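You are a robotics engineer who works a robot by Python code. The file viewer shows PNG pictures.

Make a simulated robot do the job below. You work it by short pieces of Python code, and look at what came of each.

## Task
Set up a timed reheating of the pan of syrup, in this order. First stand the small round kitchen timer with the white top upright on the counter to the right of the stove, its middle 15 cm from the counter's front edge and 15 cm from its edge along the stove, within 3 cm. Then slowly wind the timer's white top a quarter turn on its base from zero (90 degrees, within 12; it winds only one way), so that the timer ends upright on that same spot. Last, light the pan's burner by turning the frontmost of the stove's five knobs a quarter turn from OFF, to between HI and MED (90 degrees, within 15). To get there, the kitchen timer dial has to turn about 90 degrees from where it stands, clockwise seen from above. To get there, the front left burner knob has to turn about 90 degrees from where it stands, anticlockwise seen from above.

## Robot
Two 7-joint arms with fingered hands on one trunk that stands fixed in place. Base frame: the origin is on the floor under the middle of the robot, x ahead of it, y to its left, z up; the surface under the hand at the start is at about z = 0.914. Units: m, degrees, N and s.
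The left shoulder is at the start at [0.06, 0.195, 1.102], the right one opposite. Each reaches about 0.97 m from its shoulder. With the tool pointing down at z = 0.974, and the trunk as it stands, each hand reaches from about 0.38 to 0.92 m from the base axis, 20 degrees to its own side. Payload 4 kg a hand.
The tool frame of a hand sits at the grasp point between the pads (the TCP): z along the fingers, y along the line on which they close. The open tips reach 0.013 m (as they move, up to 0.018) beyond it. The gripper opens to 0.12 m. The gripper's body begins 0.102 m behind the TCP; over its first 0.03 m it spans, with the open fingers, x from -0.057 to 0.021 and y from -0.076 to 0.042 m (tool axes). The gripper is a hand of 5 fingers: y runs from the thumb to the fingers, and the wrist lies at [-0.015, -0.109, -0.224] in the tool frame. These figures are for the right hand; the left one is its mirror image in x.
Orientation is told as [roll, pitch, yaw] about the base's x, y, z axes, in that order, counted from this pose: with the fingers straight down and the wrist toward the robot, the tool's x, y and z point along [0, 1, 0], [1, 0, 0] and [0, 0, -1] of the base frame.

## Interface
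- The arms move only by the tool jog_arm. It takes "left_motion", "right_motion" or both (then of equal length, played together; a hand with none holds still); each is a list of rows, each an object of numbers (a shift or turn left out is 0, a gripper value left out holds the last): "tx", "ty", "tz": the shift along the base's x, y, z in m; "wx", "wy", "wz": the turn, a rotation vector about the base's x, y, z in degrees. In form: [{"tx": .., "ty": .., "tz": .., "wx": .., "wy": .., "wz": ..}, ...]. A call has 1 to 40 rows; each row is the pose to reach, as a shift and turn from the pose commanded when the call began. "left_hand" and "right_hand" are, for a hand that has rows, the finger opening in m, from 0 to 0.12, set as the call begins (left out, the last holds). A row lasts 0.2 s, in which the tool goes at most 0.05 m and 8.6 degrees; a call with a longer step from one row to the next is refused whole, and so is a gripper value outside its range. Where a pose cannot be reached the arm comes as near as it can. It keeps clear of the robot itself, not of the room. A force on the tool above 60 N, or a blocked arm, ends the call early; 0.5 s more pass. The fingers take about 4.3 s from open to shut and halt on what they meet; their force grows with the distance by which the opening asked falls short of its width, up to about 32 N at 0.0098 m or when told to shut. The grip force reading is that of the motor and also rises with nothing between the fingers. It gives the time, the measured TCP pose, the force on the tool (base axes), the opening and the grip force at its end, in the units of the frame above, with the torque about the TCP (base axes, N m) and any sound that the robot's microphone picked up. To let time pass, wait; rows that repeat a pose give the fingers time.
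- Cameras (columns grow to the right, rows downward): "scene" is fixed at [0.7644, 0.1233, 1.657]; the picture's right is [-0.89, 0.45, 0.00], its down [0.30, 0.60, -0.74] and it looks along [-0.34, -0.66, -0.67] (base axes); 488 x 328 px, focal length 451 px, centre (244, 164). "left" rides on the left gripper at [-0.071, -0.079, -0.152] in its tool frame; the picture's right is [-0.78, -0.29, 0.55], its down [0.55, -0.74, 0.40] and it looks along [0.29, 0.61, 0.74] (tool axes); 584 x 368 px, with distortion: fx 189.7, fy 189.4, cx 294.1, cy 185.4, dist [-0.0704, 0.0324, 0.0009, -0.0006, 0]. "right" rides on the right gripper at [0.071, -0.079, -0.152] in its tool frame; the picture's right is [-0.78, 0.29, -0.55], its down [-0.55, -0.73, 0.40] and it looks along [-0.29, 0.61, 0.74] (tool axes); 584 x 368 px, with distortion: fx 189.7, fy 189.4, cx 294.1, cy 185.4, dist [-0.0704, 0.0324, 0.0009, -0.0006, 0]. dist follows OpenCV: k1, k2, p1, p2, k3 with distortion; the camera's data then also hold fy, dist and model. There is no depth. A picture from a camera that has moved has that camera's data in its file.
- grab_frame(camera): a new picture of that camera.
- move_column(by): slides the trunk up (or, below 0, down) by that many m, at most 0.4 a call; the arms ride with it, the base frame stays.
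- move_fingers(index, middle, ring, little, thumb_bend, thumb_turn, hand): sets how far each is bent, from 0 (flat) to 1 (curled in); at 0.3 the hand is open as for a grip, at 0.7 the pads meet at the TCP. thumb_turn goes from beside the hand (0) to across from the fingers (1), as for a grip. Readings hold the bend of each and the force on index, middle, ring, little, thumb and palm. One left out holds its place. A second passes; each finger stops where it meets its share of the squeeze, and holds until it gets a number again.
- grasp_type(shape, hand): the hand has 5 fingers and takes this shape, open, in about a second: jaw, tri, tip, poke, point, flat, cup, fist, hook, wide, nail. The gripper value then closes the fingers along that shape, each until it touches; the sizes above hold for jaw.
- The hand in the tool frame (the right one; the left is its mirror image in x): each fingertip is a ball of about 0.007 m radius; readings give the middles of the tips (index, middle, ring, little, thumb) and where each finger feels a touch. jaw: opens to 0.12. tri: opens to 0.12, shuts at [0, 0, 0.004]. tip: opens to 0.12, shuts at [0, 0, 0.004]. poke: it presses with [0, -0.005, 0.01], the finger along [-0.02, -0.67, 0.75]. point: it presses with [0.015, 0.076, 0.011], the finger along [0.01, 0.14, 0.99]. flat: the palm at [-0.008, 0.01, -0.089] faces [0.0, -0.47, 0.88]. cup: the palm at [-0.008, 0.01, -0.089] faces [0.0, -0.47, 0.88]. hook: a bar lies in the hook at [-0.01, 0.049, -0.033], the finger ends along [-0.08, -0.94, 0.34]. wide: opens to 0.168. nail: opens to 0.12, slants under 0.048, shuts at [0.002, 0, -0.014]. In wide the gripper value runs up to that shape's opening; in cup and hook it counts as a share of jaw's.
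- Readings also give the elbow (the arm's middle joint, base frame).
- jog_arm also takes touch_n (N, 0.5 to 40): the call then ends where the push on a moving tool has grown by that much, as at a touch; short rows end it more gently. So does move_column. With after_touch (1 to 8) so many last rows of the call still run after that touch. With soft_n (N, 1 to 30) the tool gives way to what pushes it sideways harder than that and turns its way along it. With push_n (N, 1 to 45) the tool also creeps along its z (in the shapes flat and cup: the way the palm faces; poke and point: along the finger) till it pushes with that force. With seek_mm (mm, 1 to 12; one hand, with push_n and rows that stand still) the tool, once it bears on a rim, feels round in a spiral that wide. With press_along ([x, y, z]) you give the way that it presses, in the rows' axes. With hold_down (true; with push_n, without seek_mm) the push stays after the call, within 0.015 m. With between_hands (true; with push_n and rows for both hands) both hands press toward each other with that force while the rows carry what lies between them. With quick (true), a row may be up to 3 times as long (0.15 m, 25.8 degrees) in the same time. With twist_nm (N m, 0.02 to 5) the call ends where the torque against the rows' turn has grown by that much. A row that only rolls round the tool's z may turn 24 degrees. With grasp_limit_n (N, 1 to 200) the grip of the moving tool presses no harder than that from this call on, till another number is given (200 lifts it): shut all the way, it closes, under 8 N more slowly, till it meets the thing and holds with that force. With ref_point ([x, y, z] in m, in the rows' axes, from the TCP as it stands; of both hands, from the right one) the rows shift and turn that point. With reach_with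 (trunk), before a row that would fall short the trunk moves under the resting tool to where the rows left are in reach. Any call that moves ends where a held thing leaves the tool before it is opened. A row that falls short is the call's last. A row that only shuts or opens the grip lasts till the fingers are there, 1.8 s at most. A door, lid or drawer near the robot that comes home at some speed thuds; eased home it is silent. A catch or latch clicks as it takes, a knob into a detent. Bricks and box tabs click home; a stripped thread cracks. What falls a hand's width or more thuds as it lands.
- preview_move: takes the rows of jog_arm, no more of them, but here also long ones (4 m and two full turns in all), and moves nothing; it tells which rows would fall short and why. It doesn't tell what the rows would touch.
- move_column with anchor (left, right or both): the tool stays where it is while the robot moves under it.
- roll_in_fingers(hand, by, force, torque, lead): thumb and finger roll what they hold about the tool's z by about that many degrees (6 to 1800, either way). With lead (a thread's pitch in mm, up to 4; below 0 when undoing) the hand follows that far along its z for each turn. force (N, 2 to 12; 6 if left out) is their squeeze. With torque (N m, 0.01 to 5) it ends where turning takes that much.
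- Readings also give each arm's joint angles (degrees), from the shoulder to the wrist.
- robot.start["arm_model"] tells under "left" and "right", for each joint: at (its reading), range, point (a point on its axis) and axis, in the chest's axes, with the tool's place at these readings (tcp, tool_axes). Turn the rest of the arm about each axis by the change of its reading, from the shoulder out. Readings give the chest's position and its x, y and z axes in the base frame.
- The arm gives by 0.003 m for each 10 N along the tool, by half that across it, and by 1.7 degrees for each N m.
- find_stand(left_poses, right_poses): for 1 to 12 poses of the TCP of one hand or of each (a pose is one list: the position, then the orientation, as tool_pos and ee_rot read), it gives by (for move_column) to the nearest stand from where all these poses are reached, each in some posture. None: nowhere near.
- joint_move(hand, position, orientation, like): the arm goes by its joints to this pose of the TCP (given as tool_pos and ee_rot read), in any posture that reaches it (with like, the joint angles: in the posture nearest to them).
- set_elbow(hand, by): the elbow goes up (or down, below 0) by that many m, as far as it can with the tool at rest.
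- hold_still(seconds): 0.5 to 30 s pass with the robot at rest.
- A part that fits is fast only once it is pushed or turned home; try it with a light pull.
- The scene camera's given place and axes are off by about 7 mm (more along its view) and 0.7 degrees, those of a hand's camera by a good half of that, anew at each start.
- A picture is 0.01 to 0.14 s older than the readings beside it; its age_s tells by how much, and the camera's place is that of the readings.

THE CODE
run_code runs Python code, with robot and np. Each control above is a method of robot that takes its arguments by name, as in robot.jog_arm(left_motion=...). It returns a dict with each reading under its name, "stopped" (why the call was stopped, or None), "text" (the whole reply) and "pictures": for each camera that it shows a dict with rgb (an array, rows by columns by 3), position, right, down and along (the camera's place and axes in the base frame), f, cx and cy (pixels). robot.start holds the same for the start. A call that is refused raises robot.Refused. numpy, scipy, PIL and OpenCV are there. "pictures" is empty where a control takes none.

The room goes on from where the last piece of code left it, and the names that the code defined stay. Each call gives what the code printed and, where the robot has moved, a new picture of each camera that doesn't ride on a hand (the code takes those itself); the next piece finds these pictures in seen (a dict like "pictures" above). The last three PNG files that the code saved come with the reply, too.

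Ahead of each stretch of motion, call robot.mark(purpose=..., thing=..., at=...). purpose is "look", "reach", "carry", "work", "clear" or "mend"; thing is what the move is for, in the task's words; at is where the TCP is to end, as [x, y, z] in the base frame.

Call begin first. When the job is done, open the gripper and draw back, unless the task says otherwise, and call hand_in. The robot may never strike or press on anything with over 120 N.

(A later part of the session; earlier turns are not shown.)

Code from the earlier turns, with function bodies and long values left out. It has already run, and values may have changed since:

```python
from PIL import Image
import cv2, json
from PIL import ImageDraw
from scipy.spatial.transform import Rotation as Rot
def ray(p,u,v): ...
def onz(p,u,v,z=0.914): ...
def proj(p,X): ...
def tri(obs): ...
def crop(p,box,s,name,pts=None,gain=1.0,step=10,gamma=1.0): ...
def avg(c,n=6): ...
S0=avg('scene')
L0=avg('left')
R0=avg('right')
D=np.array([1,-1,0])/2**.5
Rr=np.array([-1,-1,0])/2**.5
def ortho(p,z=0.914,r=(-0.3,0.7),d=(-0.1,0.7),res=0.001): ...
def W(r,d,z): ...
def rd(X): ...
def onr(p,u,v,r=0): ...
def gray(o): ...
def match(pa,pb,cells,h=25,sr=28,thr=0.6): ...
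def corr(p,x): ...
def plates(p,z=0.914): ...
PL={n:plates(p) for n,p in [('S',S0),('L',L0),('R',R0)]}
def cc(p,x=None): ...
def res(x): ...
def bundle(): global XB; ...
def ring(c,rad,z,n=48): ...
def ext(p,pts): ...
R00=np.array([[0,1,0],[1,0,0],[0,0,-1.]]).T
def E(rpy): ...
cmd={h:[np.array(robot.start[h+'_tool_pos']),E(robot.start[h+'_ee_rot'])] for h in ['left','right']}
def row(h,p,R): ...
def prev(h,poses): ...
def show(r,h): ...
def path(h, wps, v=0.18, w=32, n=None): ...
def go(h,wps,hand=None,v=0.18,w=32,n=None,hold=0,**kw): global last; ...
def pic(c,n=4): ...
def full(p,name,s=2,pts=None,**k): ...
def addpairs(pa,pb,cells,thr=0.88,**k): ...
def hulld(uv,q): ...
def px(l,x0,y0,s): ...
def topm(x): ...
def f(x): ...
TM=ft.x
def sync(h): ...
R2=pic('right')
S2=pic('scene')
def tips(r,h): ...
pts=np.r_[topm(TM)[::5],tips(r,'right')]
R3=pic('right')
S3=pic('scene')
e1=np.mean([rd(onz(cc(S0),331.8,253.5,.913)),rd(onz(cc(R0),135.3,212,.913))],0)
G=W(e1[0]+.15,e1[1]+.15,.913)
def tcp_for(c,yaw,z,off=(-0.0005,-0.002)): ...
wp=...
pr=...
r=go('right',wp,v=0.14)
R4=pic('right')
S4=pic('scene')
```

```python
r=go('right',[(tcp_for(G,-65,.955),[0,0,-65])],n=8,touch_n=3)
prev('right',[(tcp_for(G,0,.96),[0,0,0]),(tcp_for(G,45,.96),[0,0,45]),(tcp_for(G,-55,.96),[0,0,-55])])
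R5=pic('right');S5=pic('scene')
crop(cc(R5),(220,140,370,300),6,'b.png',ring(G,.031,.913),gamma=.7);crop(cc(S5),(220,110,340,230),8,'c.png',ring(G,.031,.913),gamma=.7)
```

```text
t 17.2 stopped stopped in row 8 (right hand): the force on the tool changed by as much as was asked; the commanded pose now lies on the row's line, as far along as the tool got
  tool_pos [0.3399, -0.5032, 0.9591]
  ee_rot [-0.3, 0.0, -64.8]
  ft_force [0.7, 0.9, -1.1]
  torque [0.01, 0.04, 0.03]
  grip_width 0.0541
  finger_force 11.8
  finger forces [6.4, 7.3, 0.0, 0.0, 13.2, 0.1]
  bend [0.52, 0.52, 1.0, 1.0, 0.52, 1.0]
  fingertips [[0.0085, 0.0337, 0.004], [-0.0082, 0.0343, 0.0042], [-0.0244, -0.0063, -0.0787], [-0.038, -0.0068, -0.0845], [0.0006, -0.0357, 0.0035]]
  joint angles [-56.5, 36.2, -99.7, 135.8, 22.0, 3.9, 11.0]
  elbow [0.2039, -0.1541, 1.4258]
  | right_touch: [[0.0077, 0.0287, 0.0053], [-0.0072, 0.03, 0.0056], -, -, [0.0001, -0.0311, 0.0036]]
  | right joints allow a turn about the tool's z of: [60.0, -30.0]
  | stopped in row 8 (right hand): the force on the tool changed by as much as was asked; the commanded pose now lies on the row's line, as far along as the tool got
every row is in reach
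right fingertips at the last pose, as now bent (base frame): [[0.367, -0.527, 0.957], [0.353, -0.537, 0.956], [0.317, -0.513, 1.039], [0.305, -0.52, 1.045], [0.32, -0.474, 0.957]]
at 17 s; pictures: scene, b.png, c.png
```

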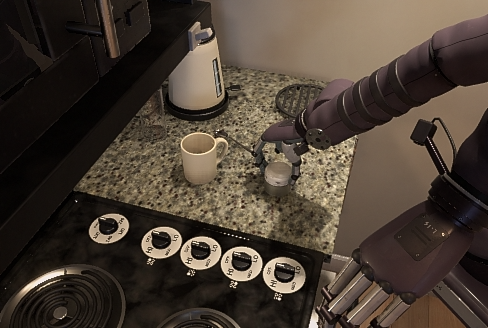

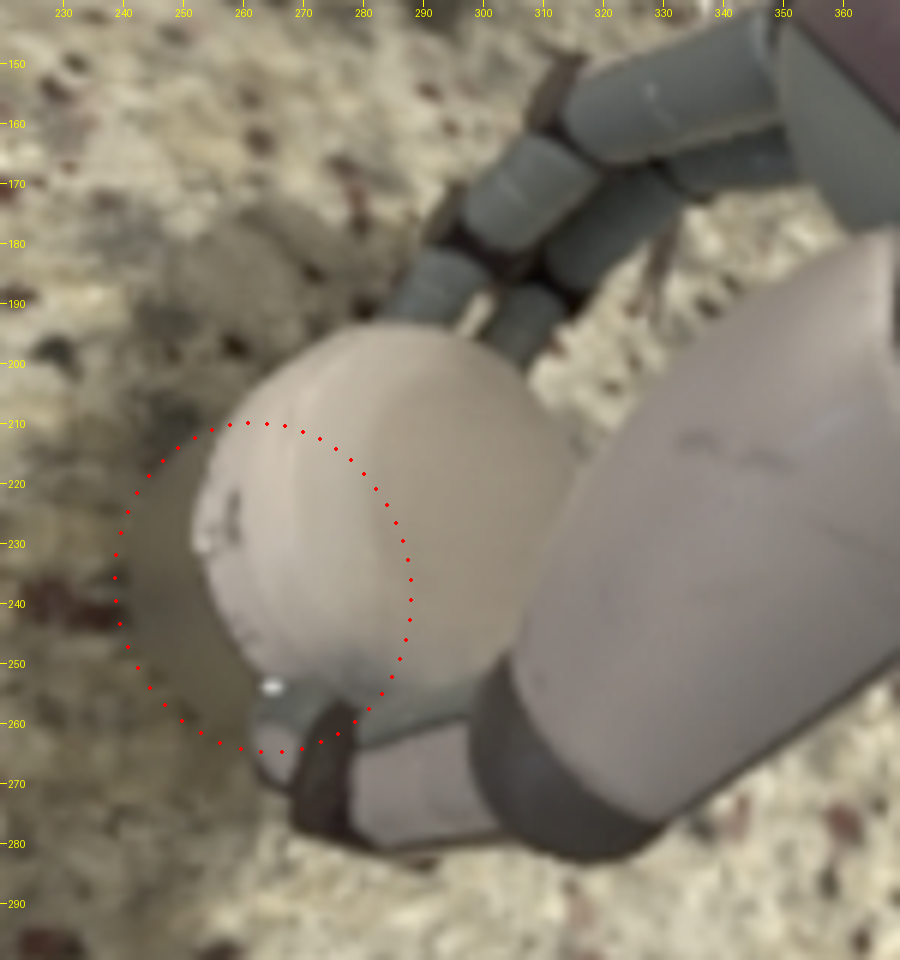

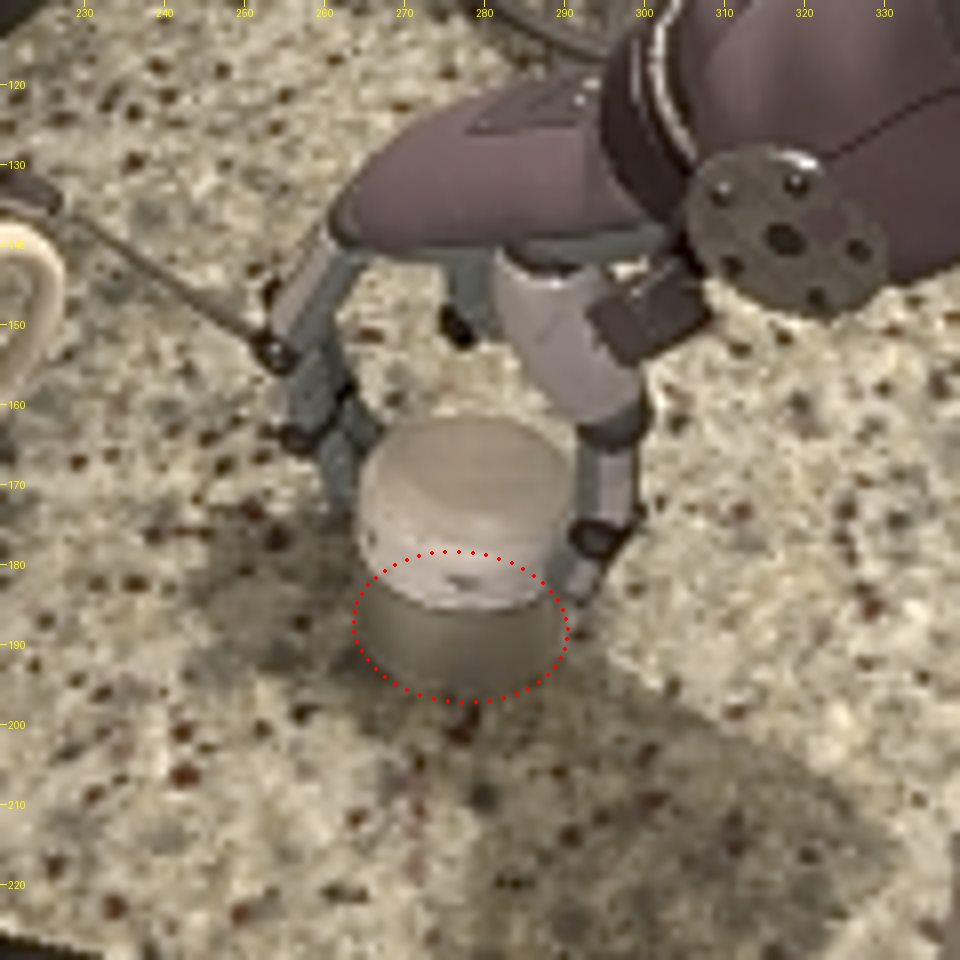

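```python
robot.mark(purpose='clear',thing='kitchen timer',at=[float(a) for a in cmd['right'][0]])
last=r=robot.jog_arm(right_motion=[{}]*3,right_hand=0.088);show(r,'right')
R6=pic('right');S6=pic('scene')
sync('right')
robot.mark(purpose='reach',thing="timer's white top",at=[float(a) for a in tcp_for(G,45,.9605)])
r=go('right',[(tcp_for(G,45,.9605,(0,-.001)),[0,0,45])],w=36)
R7=pic('right');S7=pic('scene')
def two(a,b,name):
    A=Image.open(a);B=Image.open(b);im=Image.new('RGB',(A.width+B.width,max(A.height,B.height)));im.paste(A,(0,0));im.paste(B,(A.width,0));im.save(name)
def both(R,S,name,pts=None):
    crop(cc(R),(225,165,335,295),7,'/tmp/1.png',pts,gamma=.8);crop(cc(S),(250,145,310,210),14,'/tmp/2.png',pts,gamma=.8);two('/tmp/1.png','/tmp/2.png',name)
both(R6,S6,'a.png');both(R7,S7,'b.png')
```

```text
t 18.8 stopped None
  tool_pos [0.3403, -0.5033, 0.9592]
  ee_rot [-0.3, 0.0, -64.8]
  ft_force [-0.5, 0.9, -0.3]
  torque [0.01, -0.01, -0.04]
  grip_width 0.0892
  finger_force 0.1
  finger forces [0.1, 0.1, 0.1, 0.1, 0.1, 0.0]
  bend [0.4, 0.41, 0.95, 0.96, 0.4, 0.99]
  fingertips [[0.0085, 0.0506, 0.0052], [-0.0085, 0.0505, 0.0059], [-0.0233, -0.0094, -0.0656], [-0.0374, -0.0111, -0.0734], [0.0003, -0.0527, 0.004]]
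  joint angles [-56.4, 36.2, -99.6, 135.7, 22.0, 3.8, 11.0]
  elbow [0.2039, -0.1541, 1.4258]
  | right joints allow a turn about the tool's z of: [60.0, -30.0]
t 23.1 stopped None
  tool_pos [0.338, -0.5013, 0.9616]
  ee_rot [0.3, -0.3, 44.7]
  ft_force [-0.4, 1.1, -0.4]
  torque [-0.01, -0.04, -0.03]
  grip_width 0.0896
  finger_force 0.1
  finger forces [0.0, 0.0, 0.0, 0.1, 0.1, 0.0]
  bend [0.4, 0.41, 0.95, 0.96, 0.4, 0.99]
  fingertips [[0.0085, 0.0506, 0.0052], [-0.0085, 0.0505, 0.0059], [-0.0233, -0.0094, -0.0656], [-0.0374, -0.0111, -0.0734], [0.0003, -0.0527, 0.004]]
  joint angles [-75.0, -7.7, -120.7, 109.5, 20.5, 55.9, -106.0]
  elbow [0.0753, -0.382, 1.4028]
  | right joints allow a turn about the tool's z of: [140.0, -150.0]
at 23 s; pictures: scene, 1.png, 2.png, b.png
```

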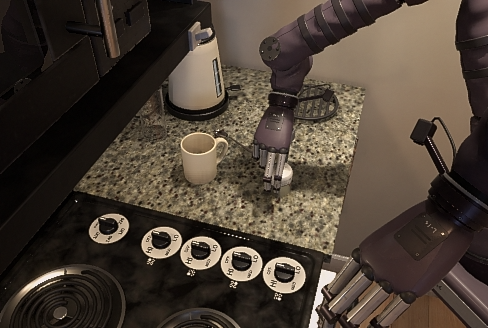

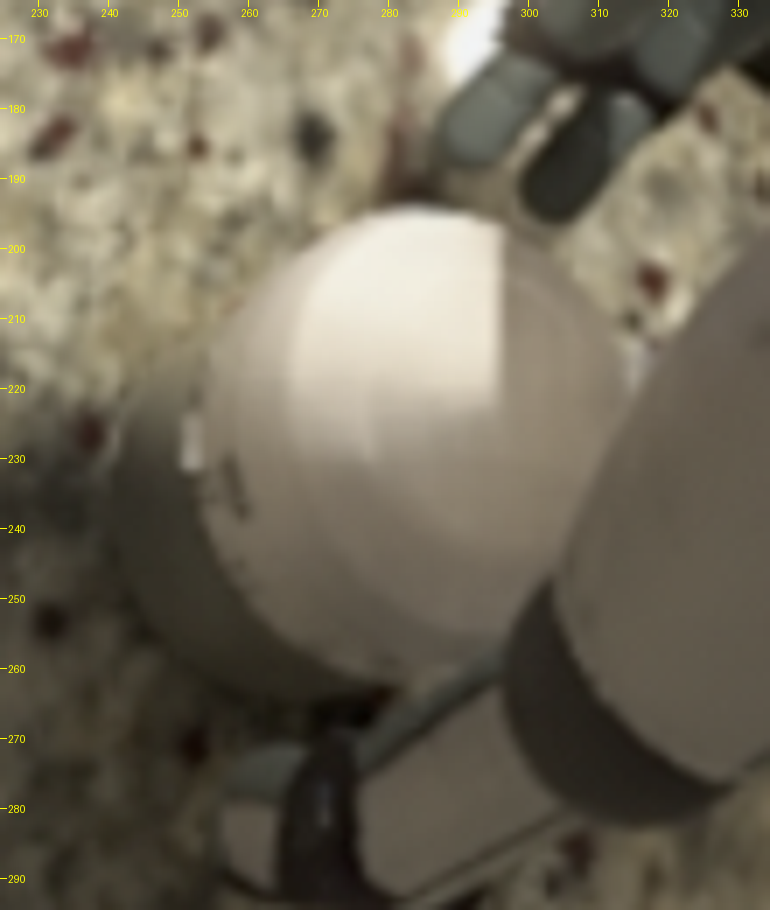

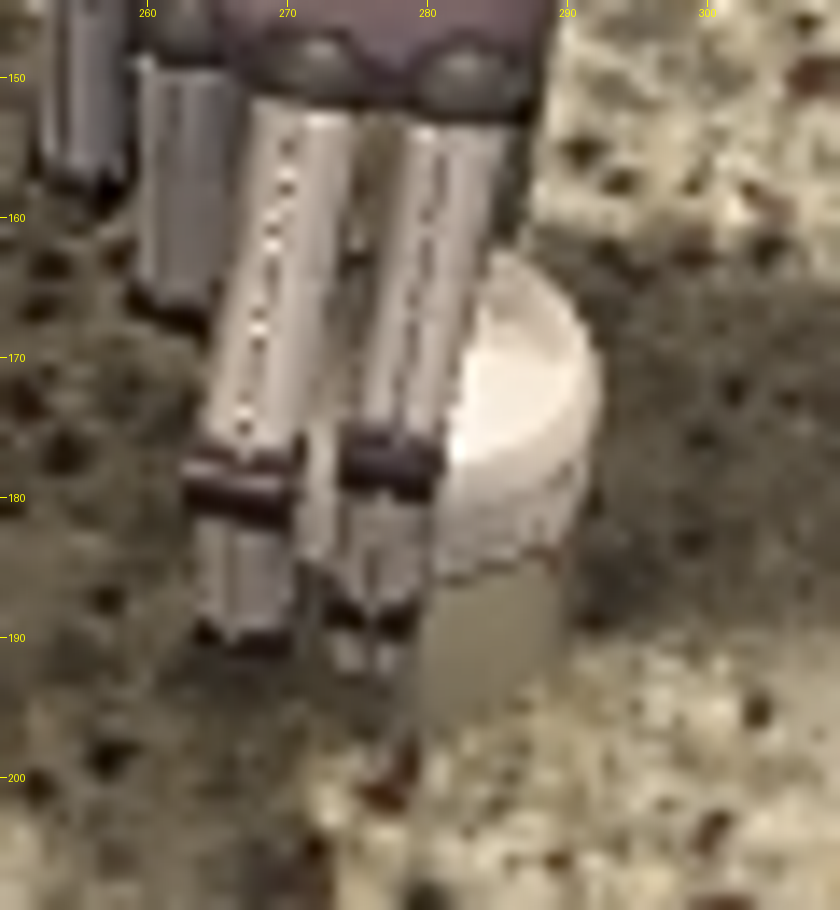

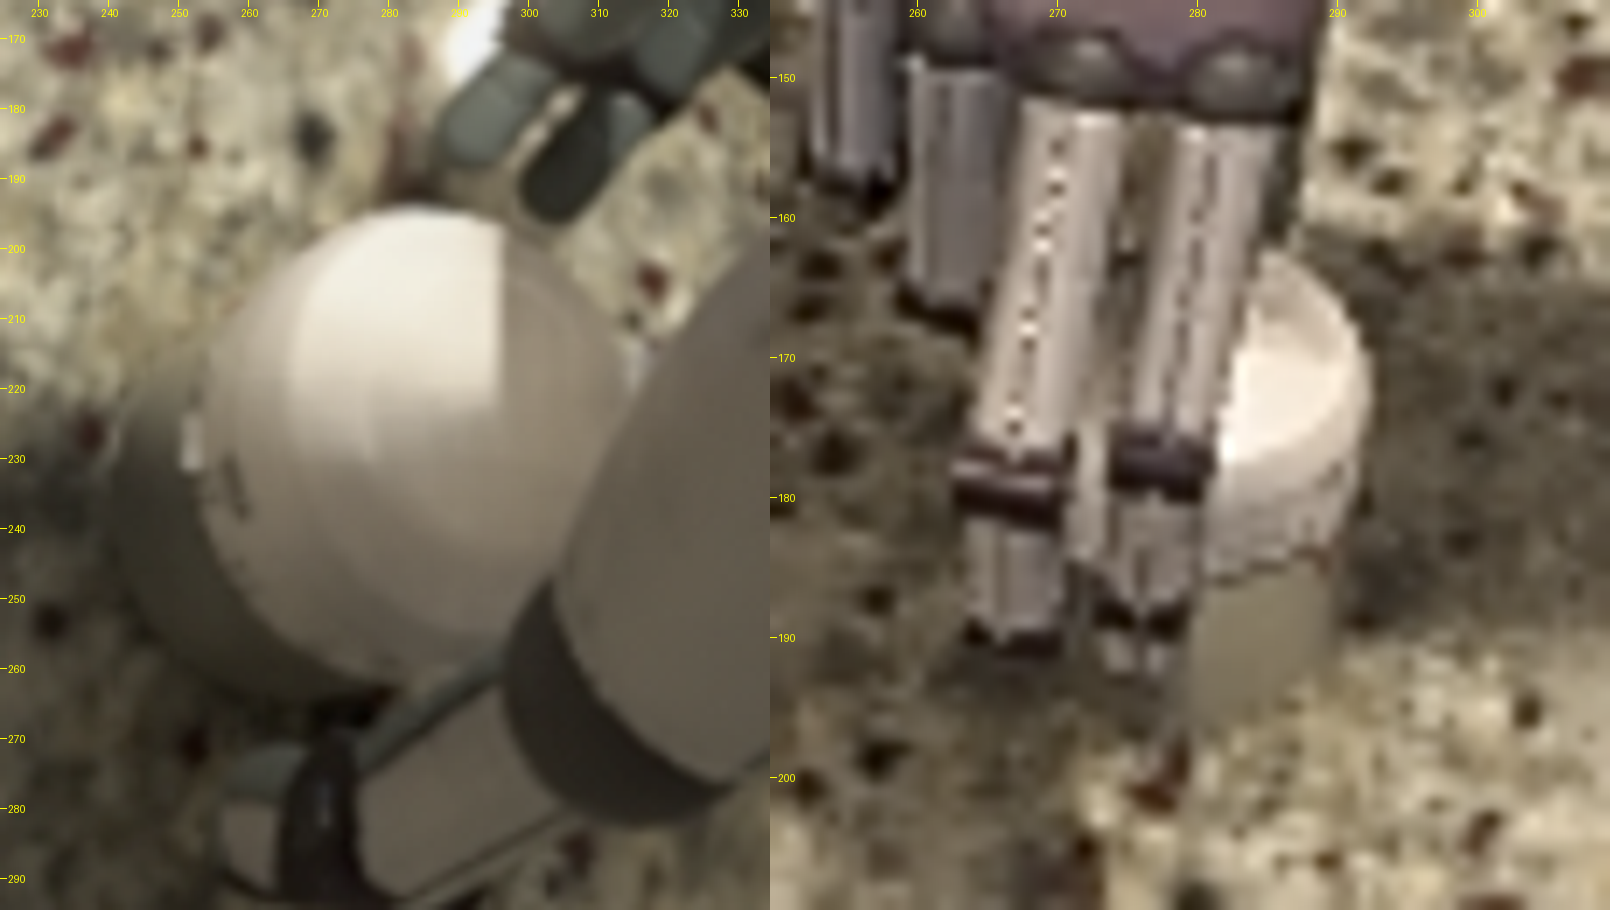

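```python
def both(R,S,name,pts=None):
    crop(cc(R),(225,165,335,295),6,'/tmp/1.bmp',pts,gamma=.8);crop(cc(S),(250,145,310,210),12,'/tmp/2.bmp',pts,gamma=.8);two('/tmp/1.bmp','/tmp/2.bmp',name)
def unwrap(ps,name,c,R=.031,a0=-40,a1=280):
    out=[]
    for p in ps:
        p=cc(p);az,zz=np.meshgrid(np.radians(np.arange(a0,a1,.25)),np.arange(.97,.925,-.00025))
        X=np.stack([c[0]+R*np.cos(az),c[1]+R*np.sin(az),zz],-1)
        uv=proj(p,X.reshape(-1,3)).reshape(az.shape+(2,)).astype(np.float32)
        o=cv2.remap(p['rgb'],uv[...,0],uv[...,1],cv2.INTER_CUBIC).astype(float)
        V=p['position']-X;vis=V[...,0]*np.cos(az)+V[...,1]*np.sin(az)>0
        o[~vis]=0;o=np.clip(o*235/np.percentile(o[vis],97),0,255)
        red=np.clip((o[...,0]-o[...,1])/(o.sum(-1)+30),0,None)*(zz<.95)*(zz>.935)
        m=red>red.max()*.7;print('reddest az',np.degrees((az*red)[m].sum()/red[m].sum()).round(1),'z',zz[m].mean().round(4),red.max().round(3),np.degrees(az[m].std()).round(1))
        im=Image.fromarray(o.astype(np.uint8));d=ImageDraw.Draw(im)
        for a in range(a0,a1,10): d.line([(a-a0)*4,0,(a-a0)*4,8],fill='cyan');d.text(((a-a0)*4-6,9),str(a),fill='blue')
        out.append(np.array(im))
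    Image.fromarray(np.concatenate(out)).save(name)
both(R6,S6,'a.png',np.r_[ring(G,.031,.913),ring(G,.031,.948)])
unwrap([R6,S6,R7,S7],'b.png',G)
```

```text
reddest az 113.6 z 0.945 0.168 1.3
reddest az 99.9 z 0.9431 0.094 41.7
reddest az 221.5 z 0.9411 0.06 16.8
reddest az -3.3 z 0.9409 0.274 28.4
at 23 s; pictures: a.png, b.png
```

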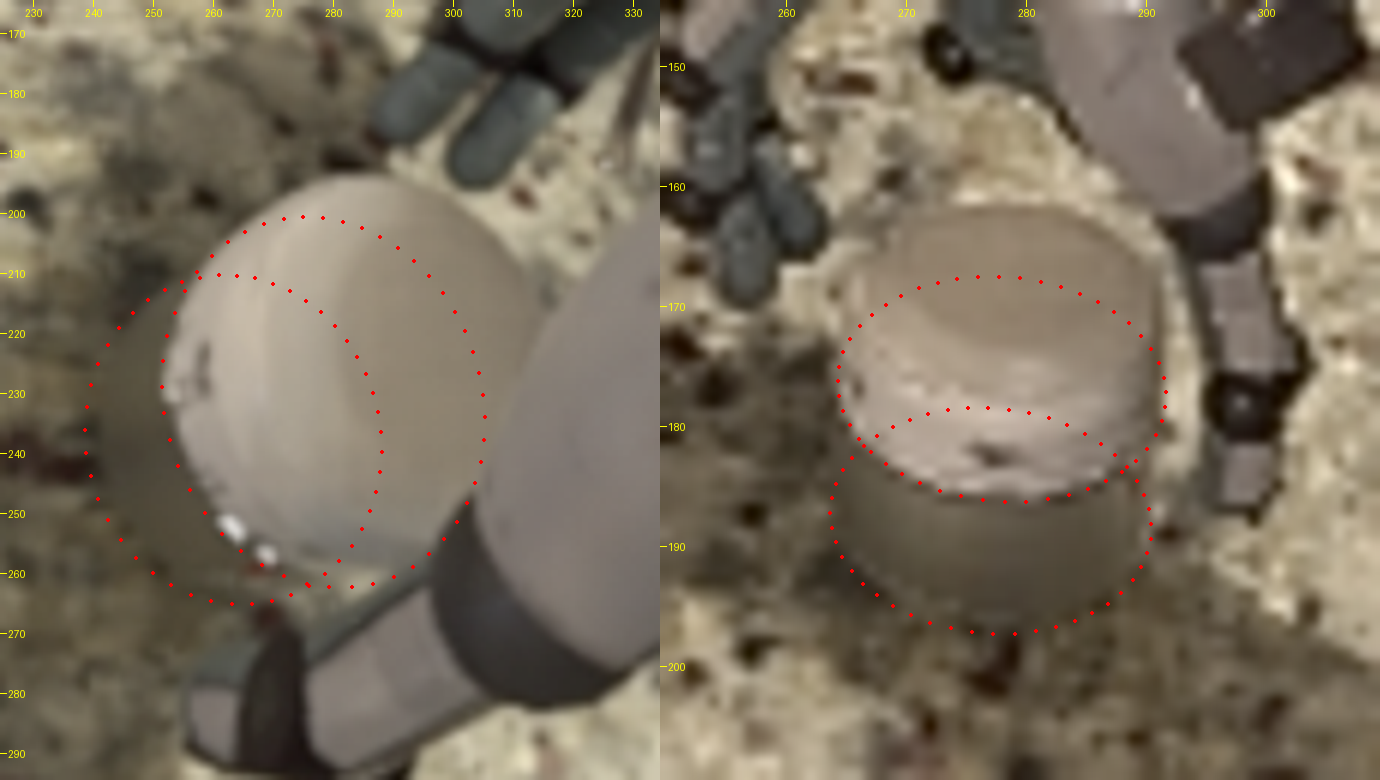

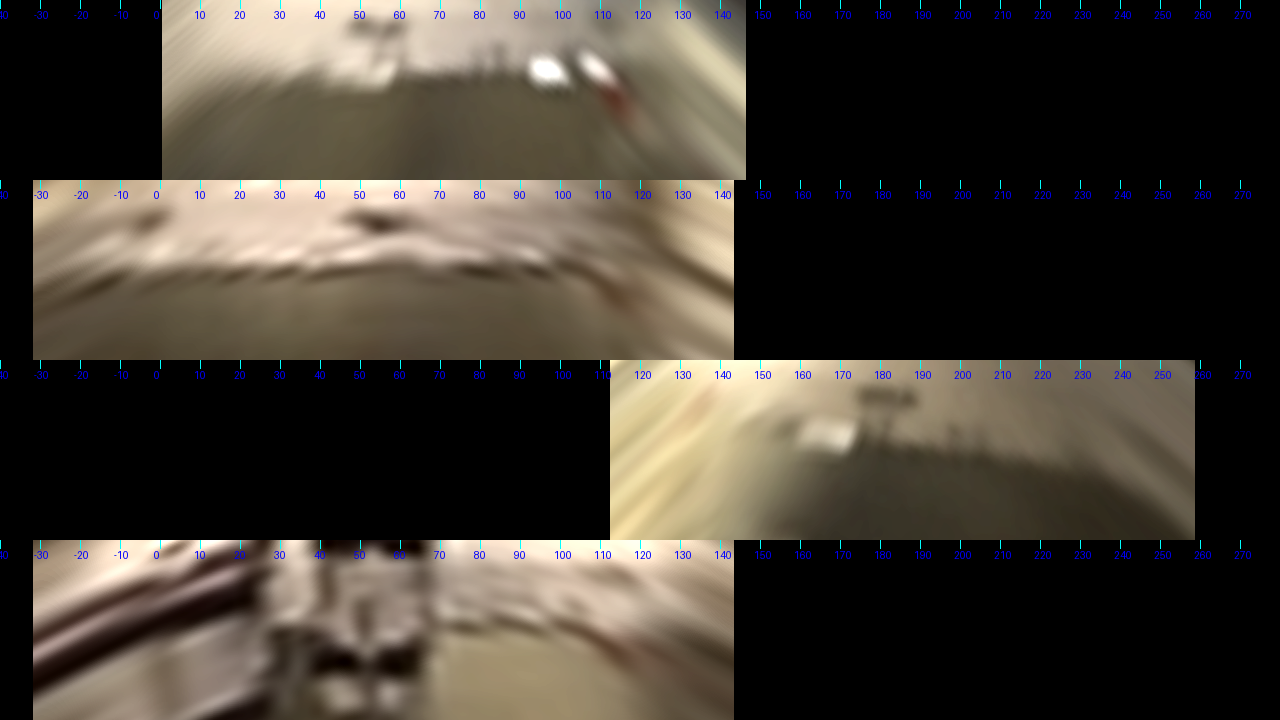

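```python
sync('right')
p0=cmd['right'][0].copy();p0[2]=.9608
r=go('right',[(p0,[0,0,45])],hand=0.0,n=1,hold=5,grasp_limit_n=18)
R8=pic('right');S8=pic('scene')
def circ(r,h):
    t=np.array(r[h+'_fingertips'])[[0,1,4]];return t,(t[:2,:2].mean(0)+t[2,:2])/2+[0,.0005]
print(circ(r,'right'))
both(R8,S8,'a.png')
```

```text
t 25.6 stopped None
  tool_pos [0.3395, -0.5031, 0.9611]
  ee_rot [-0.2, 0.1, 45.0]
  ft_force [-0.5, -0.5, -0.2]
  torque [-0.02, -0.01, 0.01]
  grip_width 0.053
  finger_force 17.8
  finger forces [8.1, 8.8, 0.1, 0.0, 17.5, 0.0]
  bend [0.53, 0.53, 1.0, 1.0, 0.52, 1.0]
  fingertips [[0.0084, 0.0335, 0.0052], [-0.0087, 0.0327, 0.0052], [-0.0242, -0.0073, -0.077], [-0.0382, -0.0082, -0.083], [0.0005, -0.0363, 0.0039]]
  joint angles [-74.9, -7.5, -120.6, 109.8, 20.4, 55.4, -106.5]
  elbow [0.0748, -0.3805, 1.4018]
  | right_touch: [[0.0066, 0.0276, 0.0051], [-0.008, 0.0293, 0.005], -, -, [-0.0008, -0.0315, 0.0034]]
  | right joints allow a turn about the tool's z of: [140.0, -150.0]
(array([[ 0.0084,  0.0335,  0.0052],
       [-0.0087,  0.0327,  0.0052],
       [ 0.0005, -0.0363,  0.0039]]), array([ 0.0002, -0.0011]))
at 26 s; pictures: scene, a.png
```

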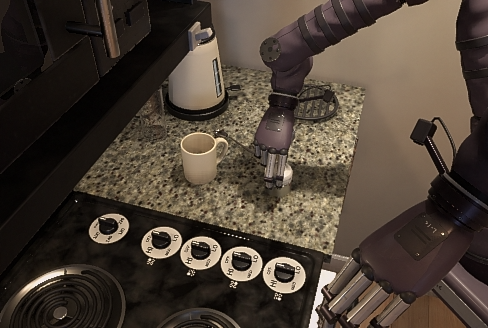

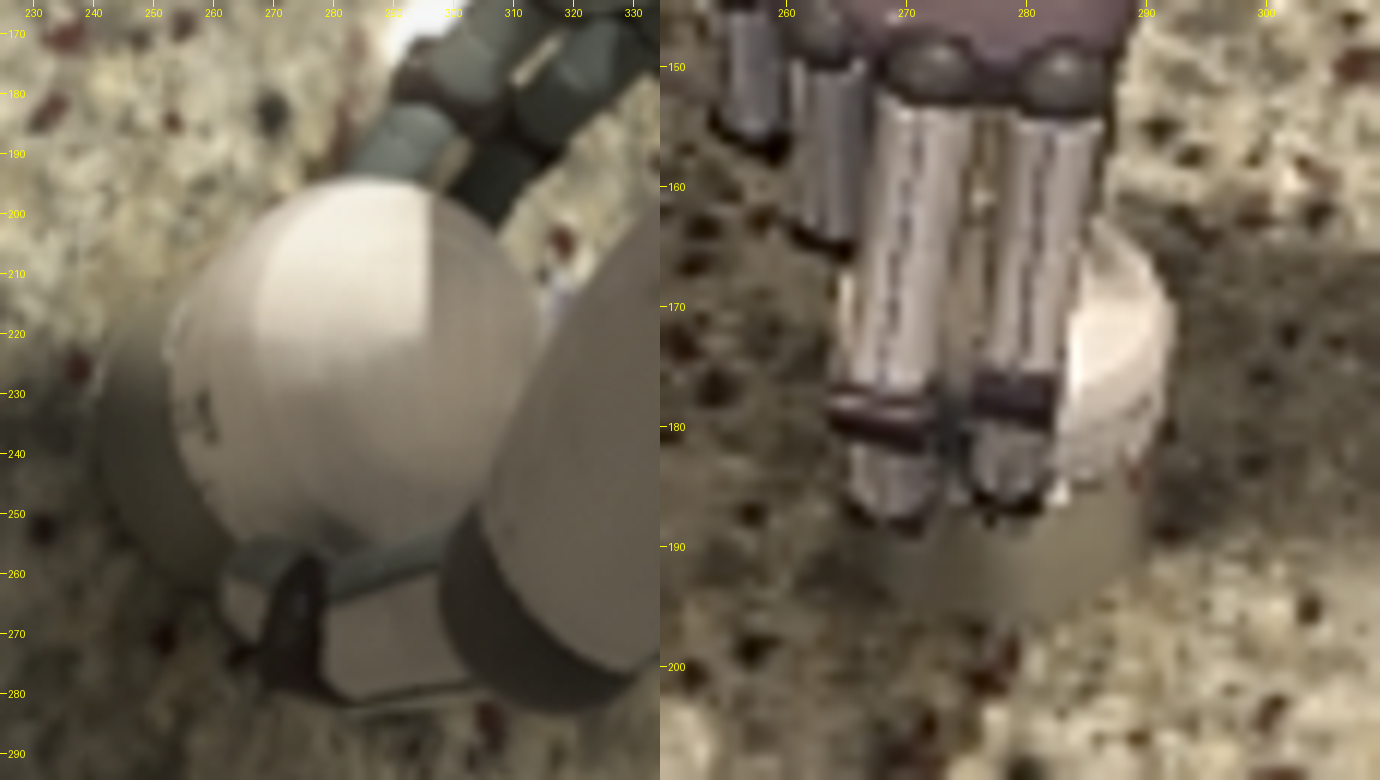

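```python
def turn(h,deg,n,pre=0,post=0,off=(0,-0.001),**kw):
    global last
    k=np.arange(1,n+1);wt=np.minimum(1,np.minimum(k,n+1-k)/2);u=np.cumsum(wt)/wt.sum()*deg
    rows=[{'wz':0.}]*pre+[{'wz':float(round(a,3))} for a in u]+[{'wz':float(deg)}]*post
    ref=E(last[h+'_ee_rot']).as_matrix()@R00@np.r_[off,0]
    last=r=robot.jog_arm(**{h+'_motion':rows},ref_point=[float(a) for a in ref],**kw);sync(h);show(r,h);return r
robot.mark(purpose='work',thing="timer's white top",at=[float(a) for a in last['right_tool_pos']])
r=turn('right',-40,18,pre=4,push_n=7,hold_down=True)
R9=pic('right');S9=pic('scene')
both(R9,S9,'a.png');unwrap([R8,S8,R9,S9],'b.png',G)
```

```text
t 30.4 stopped None
  tool_pos [0.3403, -0.5027, 0.96]
  ee_rot [-0.1, 0.4, 5.5]
  ft_force [0.7, -0.2, 7.0]
  torque [-0.03, 0.04, 0.01]
  grip_width 0.0529
  finger_force 18.6
  finger forces [8.7, 10.3, 0.0, 0.1, 17.9, 0.1]
  bend [0.53, 0.53, 1.0, 1.0, 0.52, 1.0]
  fingertips [[0.0084, 0.0314, 0.0042], [-0.0087, 0.0327, 0.0052], [-0.0247, -0.0072, -0.078], [-0.0383, -0.0088, -0.0846], [0.0005, -0.0363, 0.0039]]
  joint angles [-67.5, 6.1, -120.9, 120.0, 44.8, 35.9, -94.9]
  elbow [0.0995, -0.3116, 1.4342]
  | right_touch: [[0.0082, 0.0283, 0.0054], [-0.0083, 0.0296, 0.0052], -, -, [-0.0004, -0.0318, 0.0041]]
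  | right joints allow a turn about the tool's z of: [100.0, -190.0]
reddest az 249.2 z 0.9411 0.09 4.0
reddest az -2.7 z 0.944 0.285 32.3
reddest az 118.9 z 0.9473 0.223 1.1
reddest az 52.5 z 0.9409 0.144 60.9
at 30 s; pictures: scene, a.png, b.png
```

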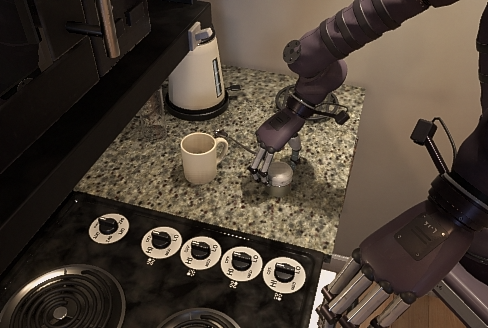

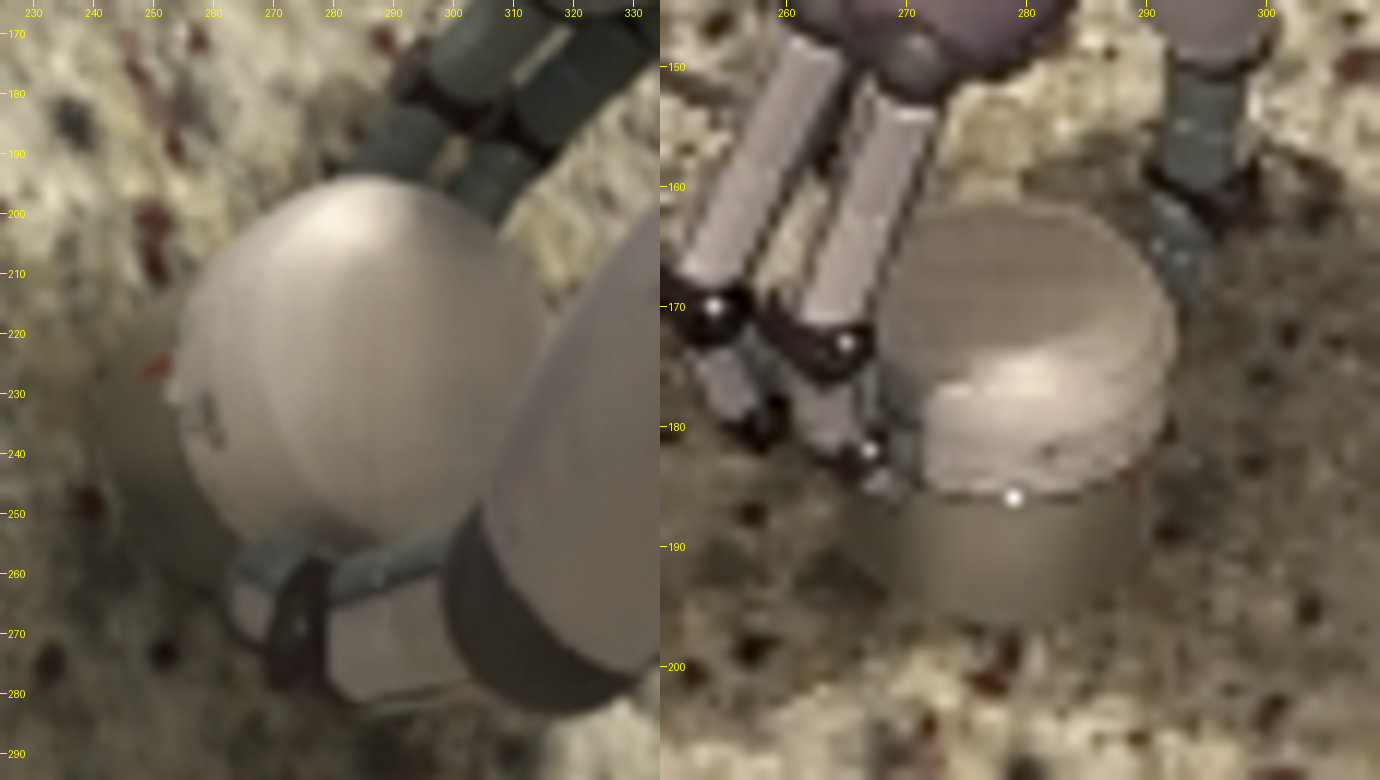

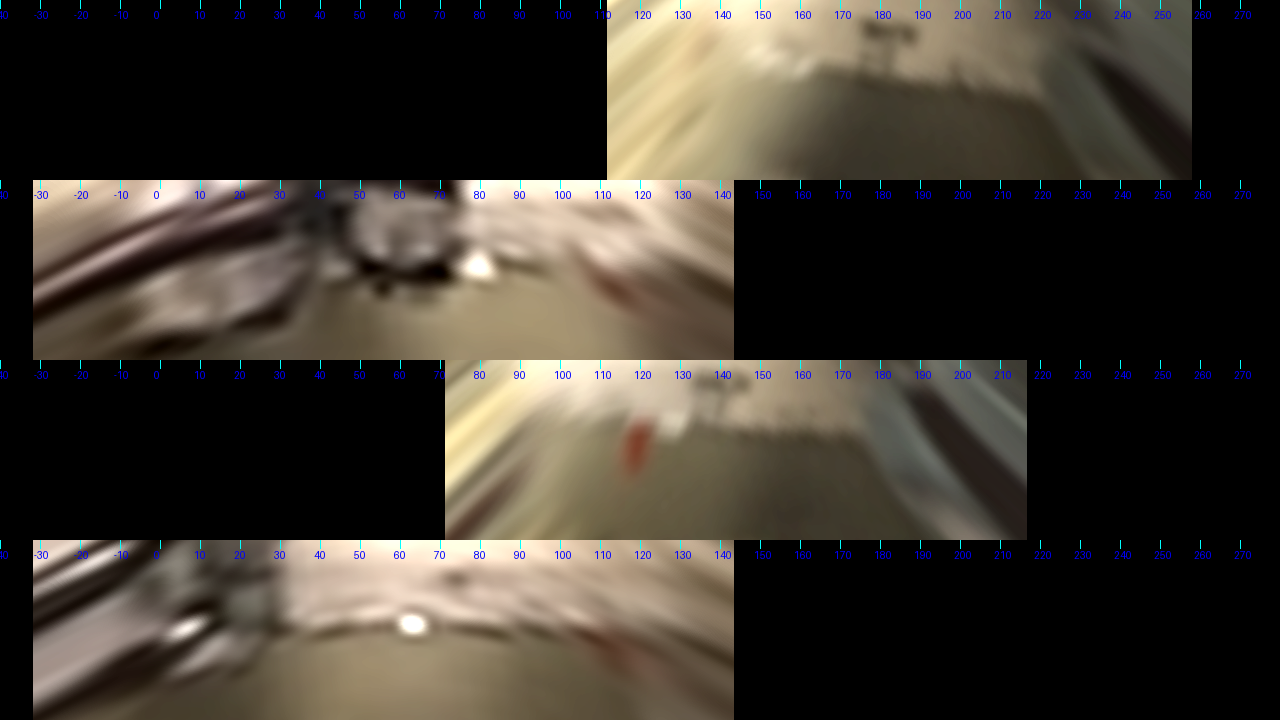

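```python
r=turn('right',-51.5,23,post=1,push_n=7)
R10=pic('right');S10=pic('scene')
both(R10,S10,'a.png');unwrap([R9,S9,R10,S10],'b.png',G)
```

```text
t 35.6 stopped None
  tool_pos [0.3403, -0.5036, 0.9589]
  ee_rot [-0.4, 0.1, -46.1]
  ft_force [0.2, -0.3, 7.8]
  torque [-0.06, -0.05, 0.02]
  grip_width 0.0522
  finger_force 17.7
  finger forces [10.6, 11.6, 0.1, 0.0, 20.0, 0.1]
  bend [0.52, 0.52, 1.0, 1.0, 0.52, 1.0]
  fingertips [[0.0081, 0.0333, 0.005], [-0.0084, 0.0342, 0.0053], [-0.0253, -0.0064, -0.0777], [-0.0384, -0.0073, -0.0835], [-0.0005, -0.0366, 0.0038]]
  joint angles [-56.4, 28.9, -110.0, 129.3, 66.5, 15.1, -59.9]
  elbow [0.1753, -0.1952, 1.4374]
  | right_touch: [[0.0072, 0.0286, 0.0044], [-0.0078, 0.0294, 0.0054], -, -, [0.0002, -0.0312, 0.004]]
  | right joints allow a turn about the tool's z of: [50.0, -240.0]
reddest az 118.9 z 0.9473 0.223 1.1
reddest az 52.5 z 0.9409 0.144 60.9
reddest az 111.5 z 0.9459 0.278 1.1
reddest az 111.7 z 0.9429 0.167 3.2
at 36 s; pictures: scene, a.png, b.png
```

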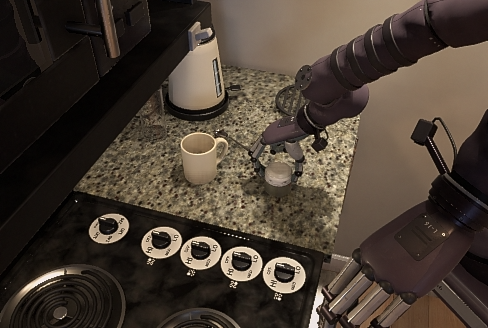

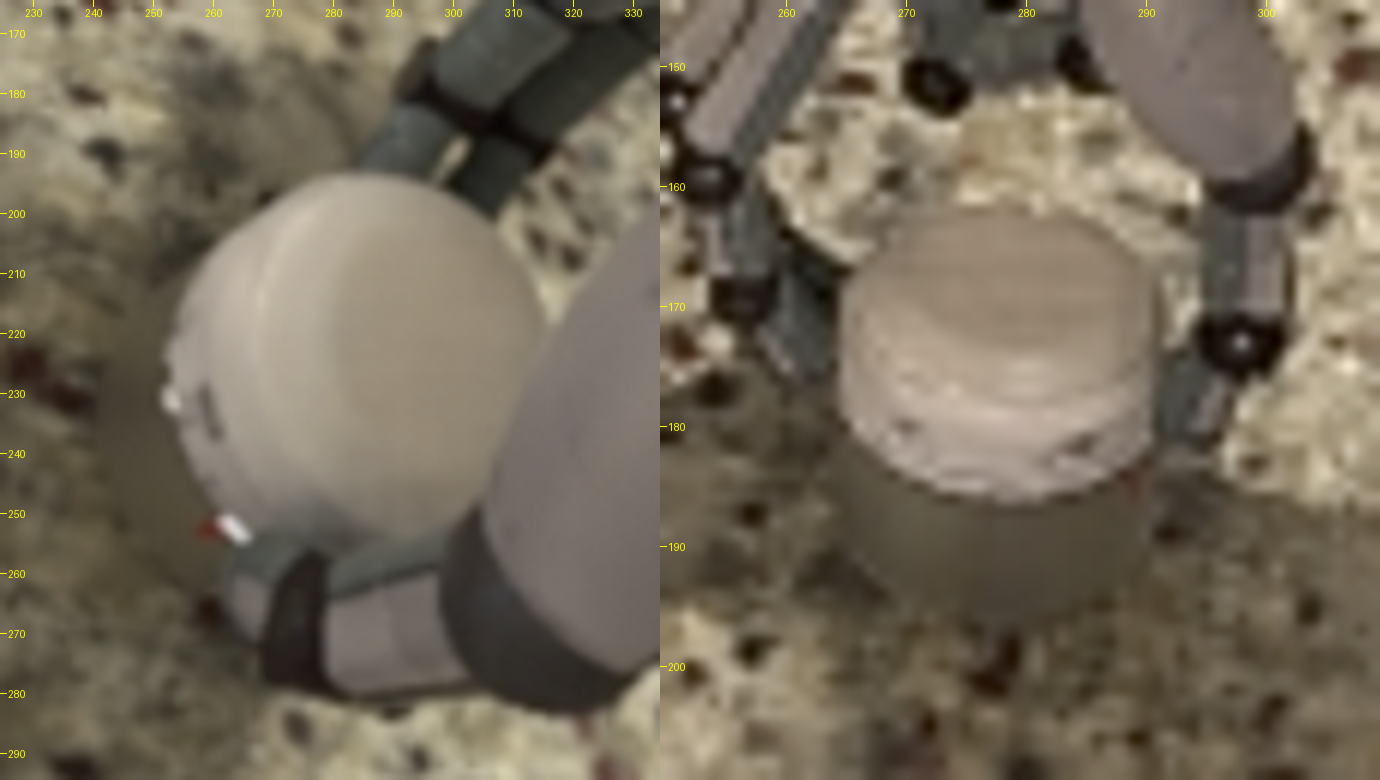

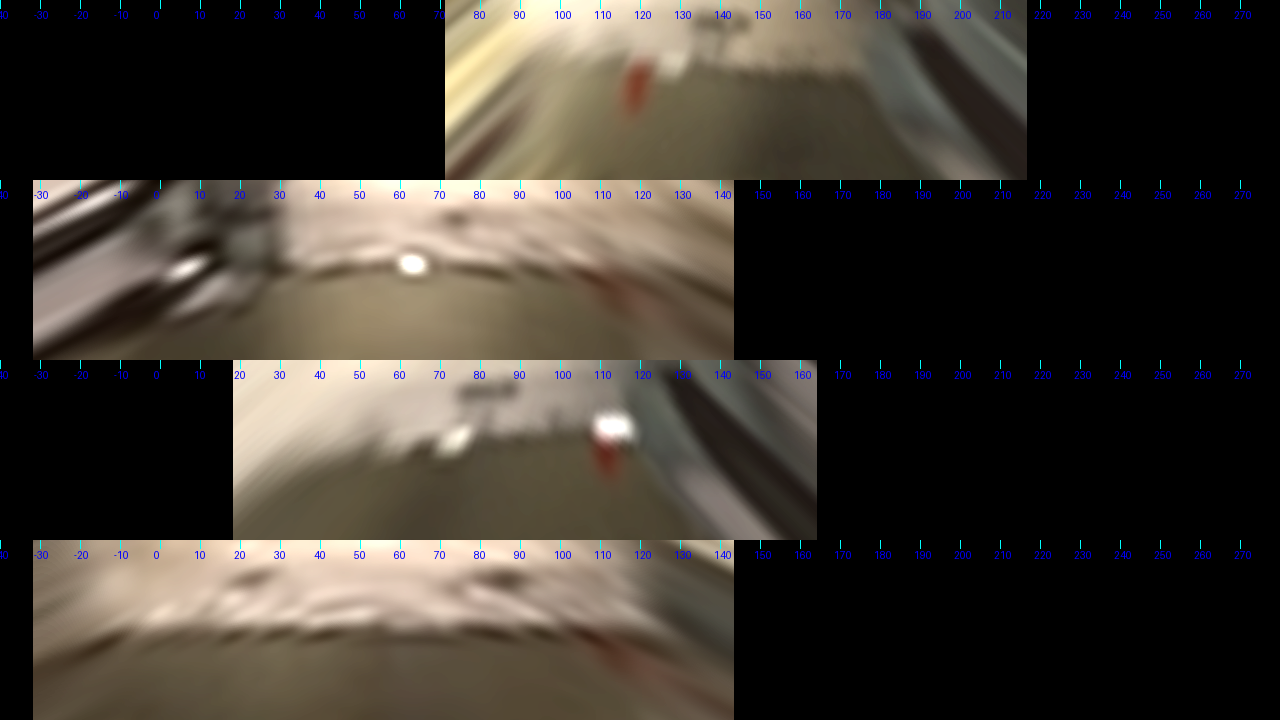

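```python
zp=.914+XB[19]
for n,p in [('S0',S0),('L0',L0),('R0',R0),('R7',R7),('R8',R8),('R9',R9),('R10',R10)]:
    q=cc(p);q['cam']='x'
    try:
        pl=plates(q,zp)[0];print(n,pl)
    except Exception as e: print(n,e)
K=onz(cc(S0),*PL['S'][0][0],zp);print(K,rd(K))
def knobm(K,ang=0,hd=.009,hb=.024,L=.0185,w=.0045,R=.0195):
    a=Rot.from_euler('z',ang,degrees=True);d=a.apply(D);r_=a.apply(Rr)
    o=[ring(K,.0412,K[2]),ring(K,R,K[2]),ring(K,R,K[2]+hd)]
    for s in (-1,1):
        o.append(np.array([K+d*t+r_*w*s+[0,0,hb] for t in np.linspace(-L,L,15)]))
        o.append(np.array([K+d*L*s+r_*t+[0,0,hb] for t in np.linspace(-w,w,5)]))
    return np.concatenate(o)
def kview(ps,name,pts,gamma=.55):
    ims=[]
    for p in ps:
        q=cc(p);e=ext(q,ring(K,.045,K[2]+.005));h=int(max(e[1]-e[0],e[3]-e[2])/2)+2;u=int((e[0]+e[1])/2);v=int((e[2]+e[3])/2)
        crop(q,(u-h,v-h,u+h,v+h),max(1,round(600/(2*h))),'/tmp/1.bmp',pts,gamma=gamma);ims.append(np.array(Image.open('/tmp/1.bmp').resize((600,600),Image.LANCZOS)))
    if len(ims)==4: Image.fromarray(np.concatenate([np.concatenate(ims[:2],1),np.concatenate(ims[2:],1)])).save(name)
    else: Image.fromarray(np.concatenate(ims,1)).save(name)
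kview([S0,L0,R7,R9],'a.png',knobm(K));kview([S0,L0,R7,R9],'b.png',None)
```

```text
S0 (array([283.7239, 274.0828]), array([-0.076 ,  0.0783,  0.9194]), np.float64(0.04082938230926051), np.float64(0.00018237282138397858))
L0 (array([497.5679, 214.3402]), array([-0.076 ,  0.0785,  0.9194]), np.float64(0.040559017821030066), np.float64(0.00010541135240058352))
R0 (array([172.3337, 172.0931]), array([-0.0758,  0.0786,  0.9194]), np.float64(0.04142483531628437), np.float64(0.00018044335543727287))
R7 (array([282.6246,  98.98  ]), array([-0.0773,  0.0796,  0.9194]), np.float64(0.04175384892946667), np.float64(0.00016351882724273991))
R8 (array([284.1535,  98.2246]), array([-0.0765,  0.0802,  0.9194]), np.float64(0.04159309877735956), np.float64(0.00017582253385696944))
R9 (array([178.853 ,  64.5353]), array([-0.0759,  0.0814,  0.9194]), np.float64(0.04086443479261691), np.float64(0.00020460874286682085))
R10 0
[ 0.4511 -0.2897  0.9194] [-0.076   0.0784  0.9194]
at 36 s; pictures: a.png, b.png
```

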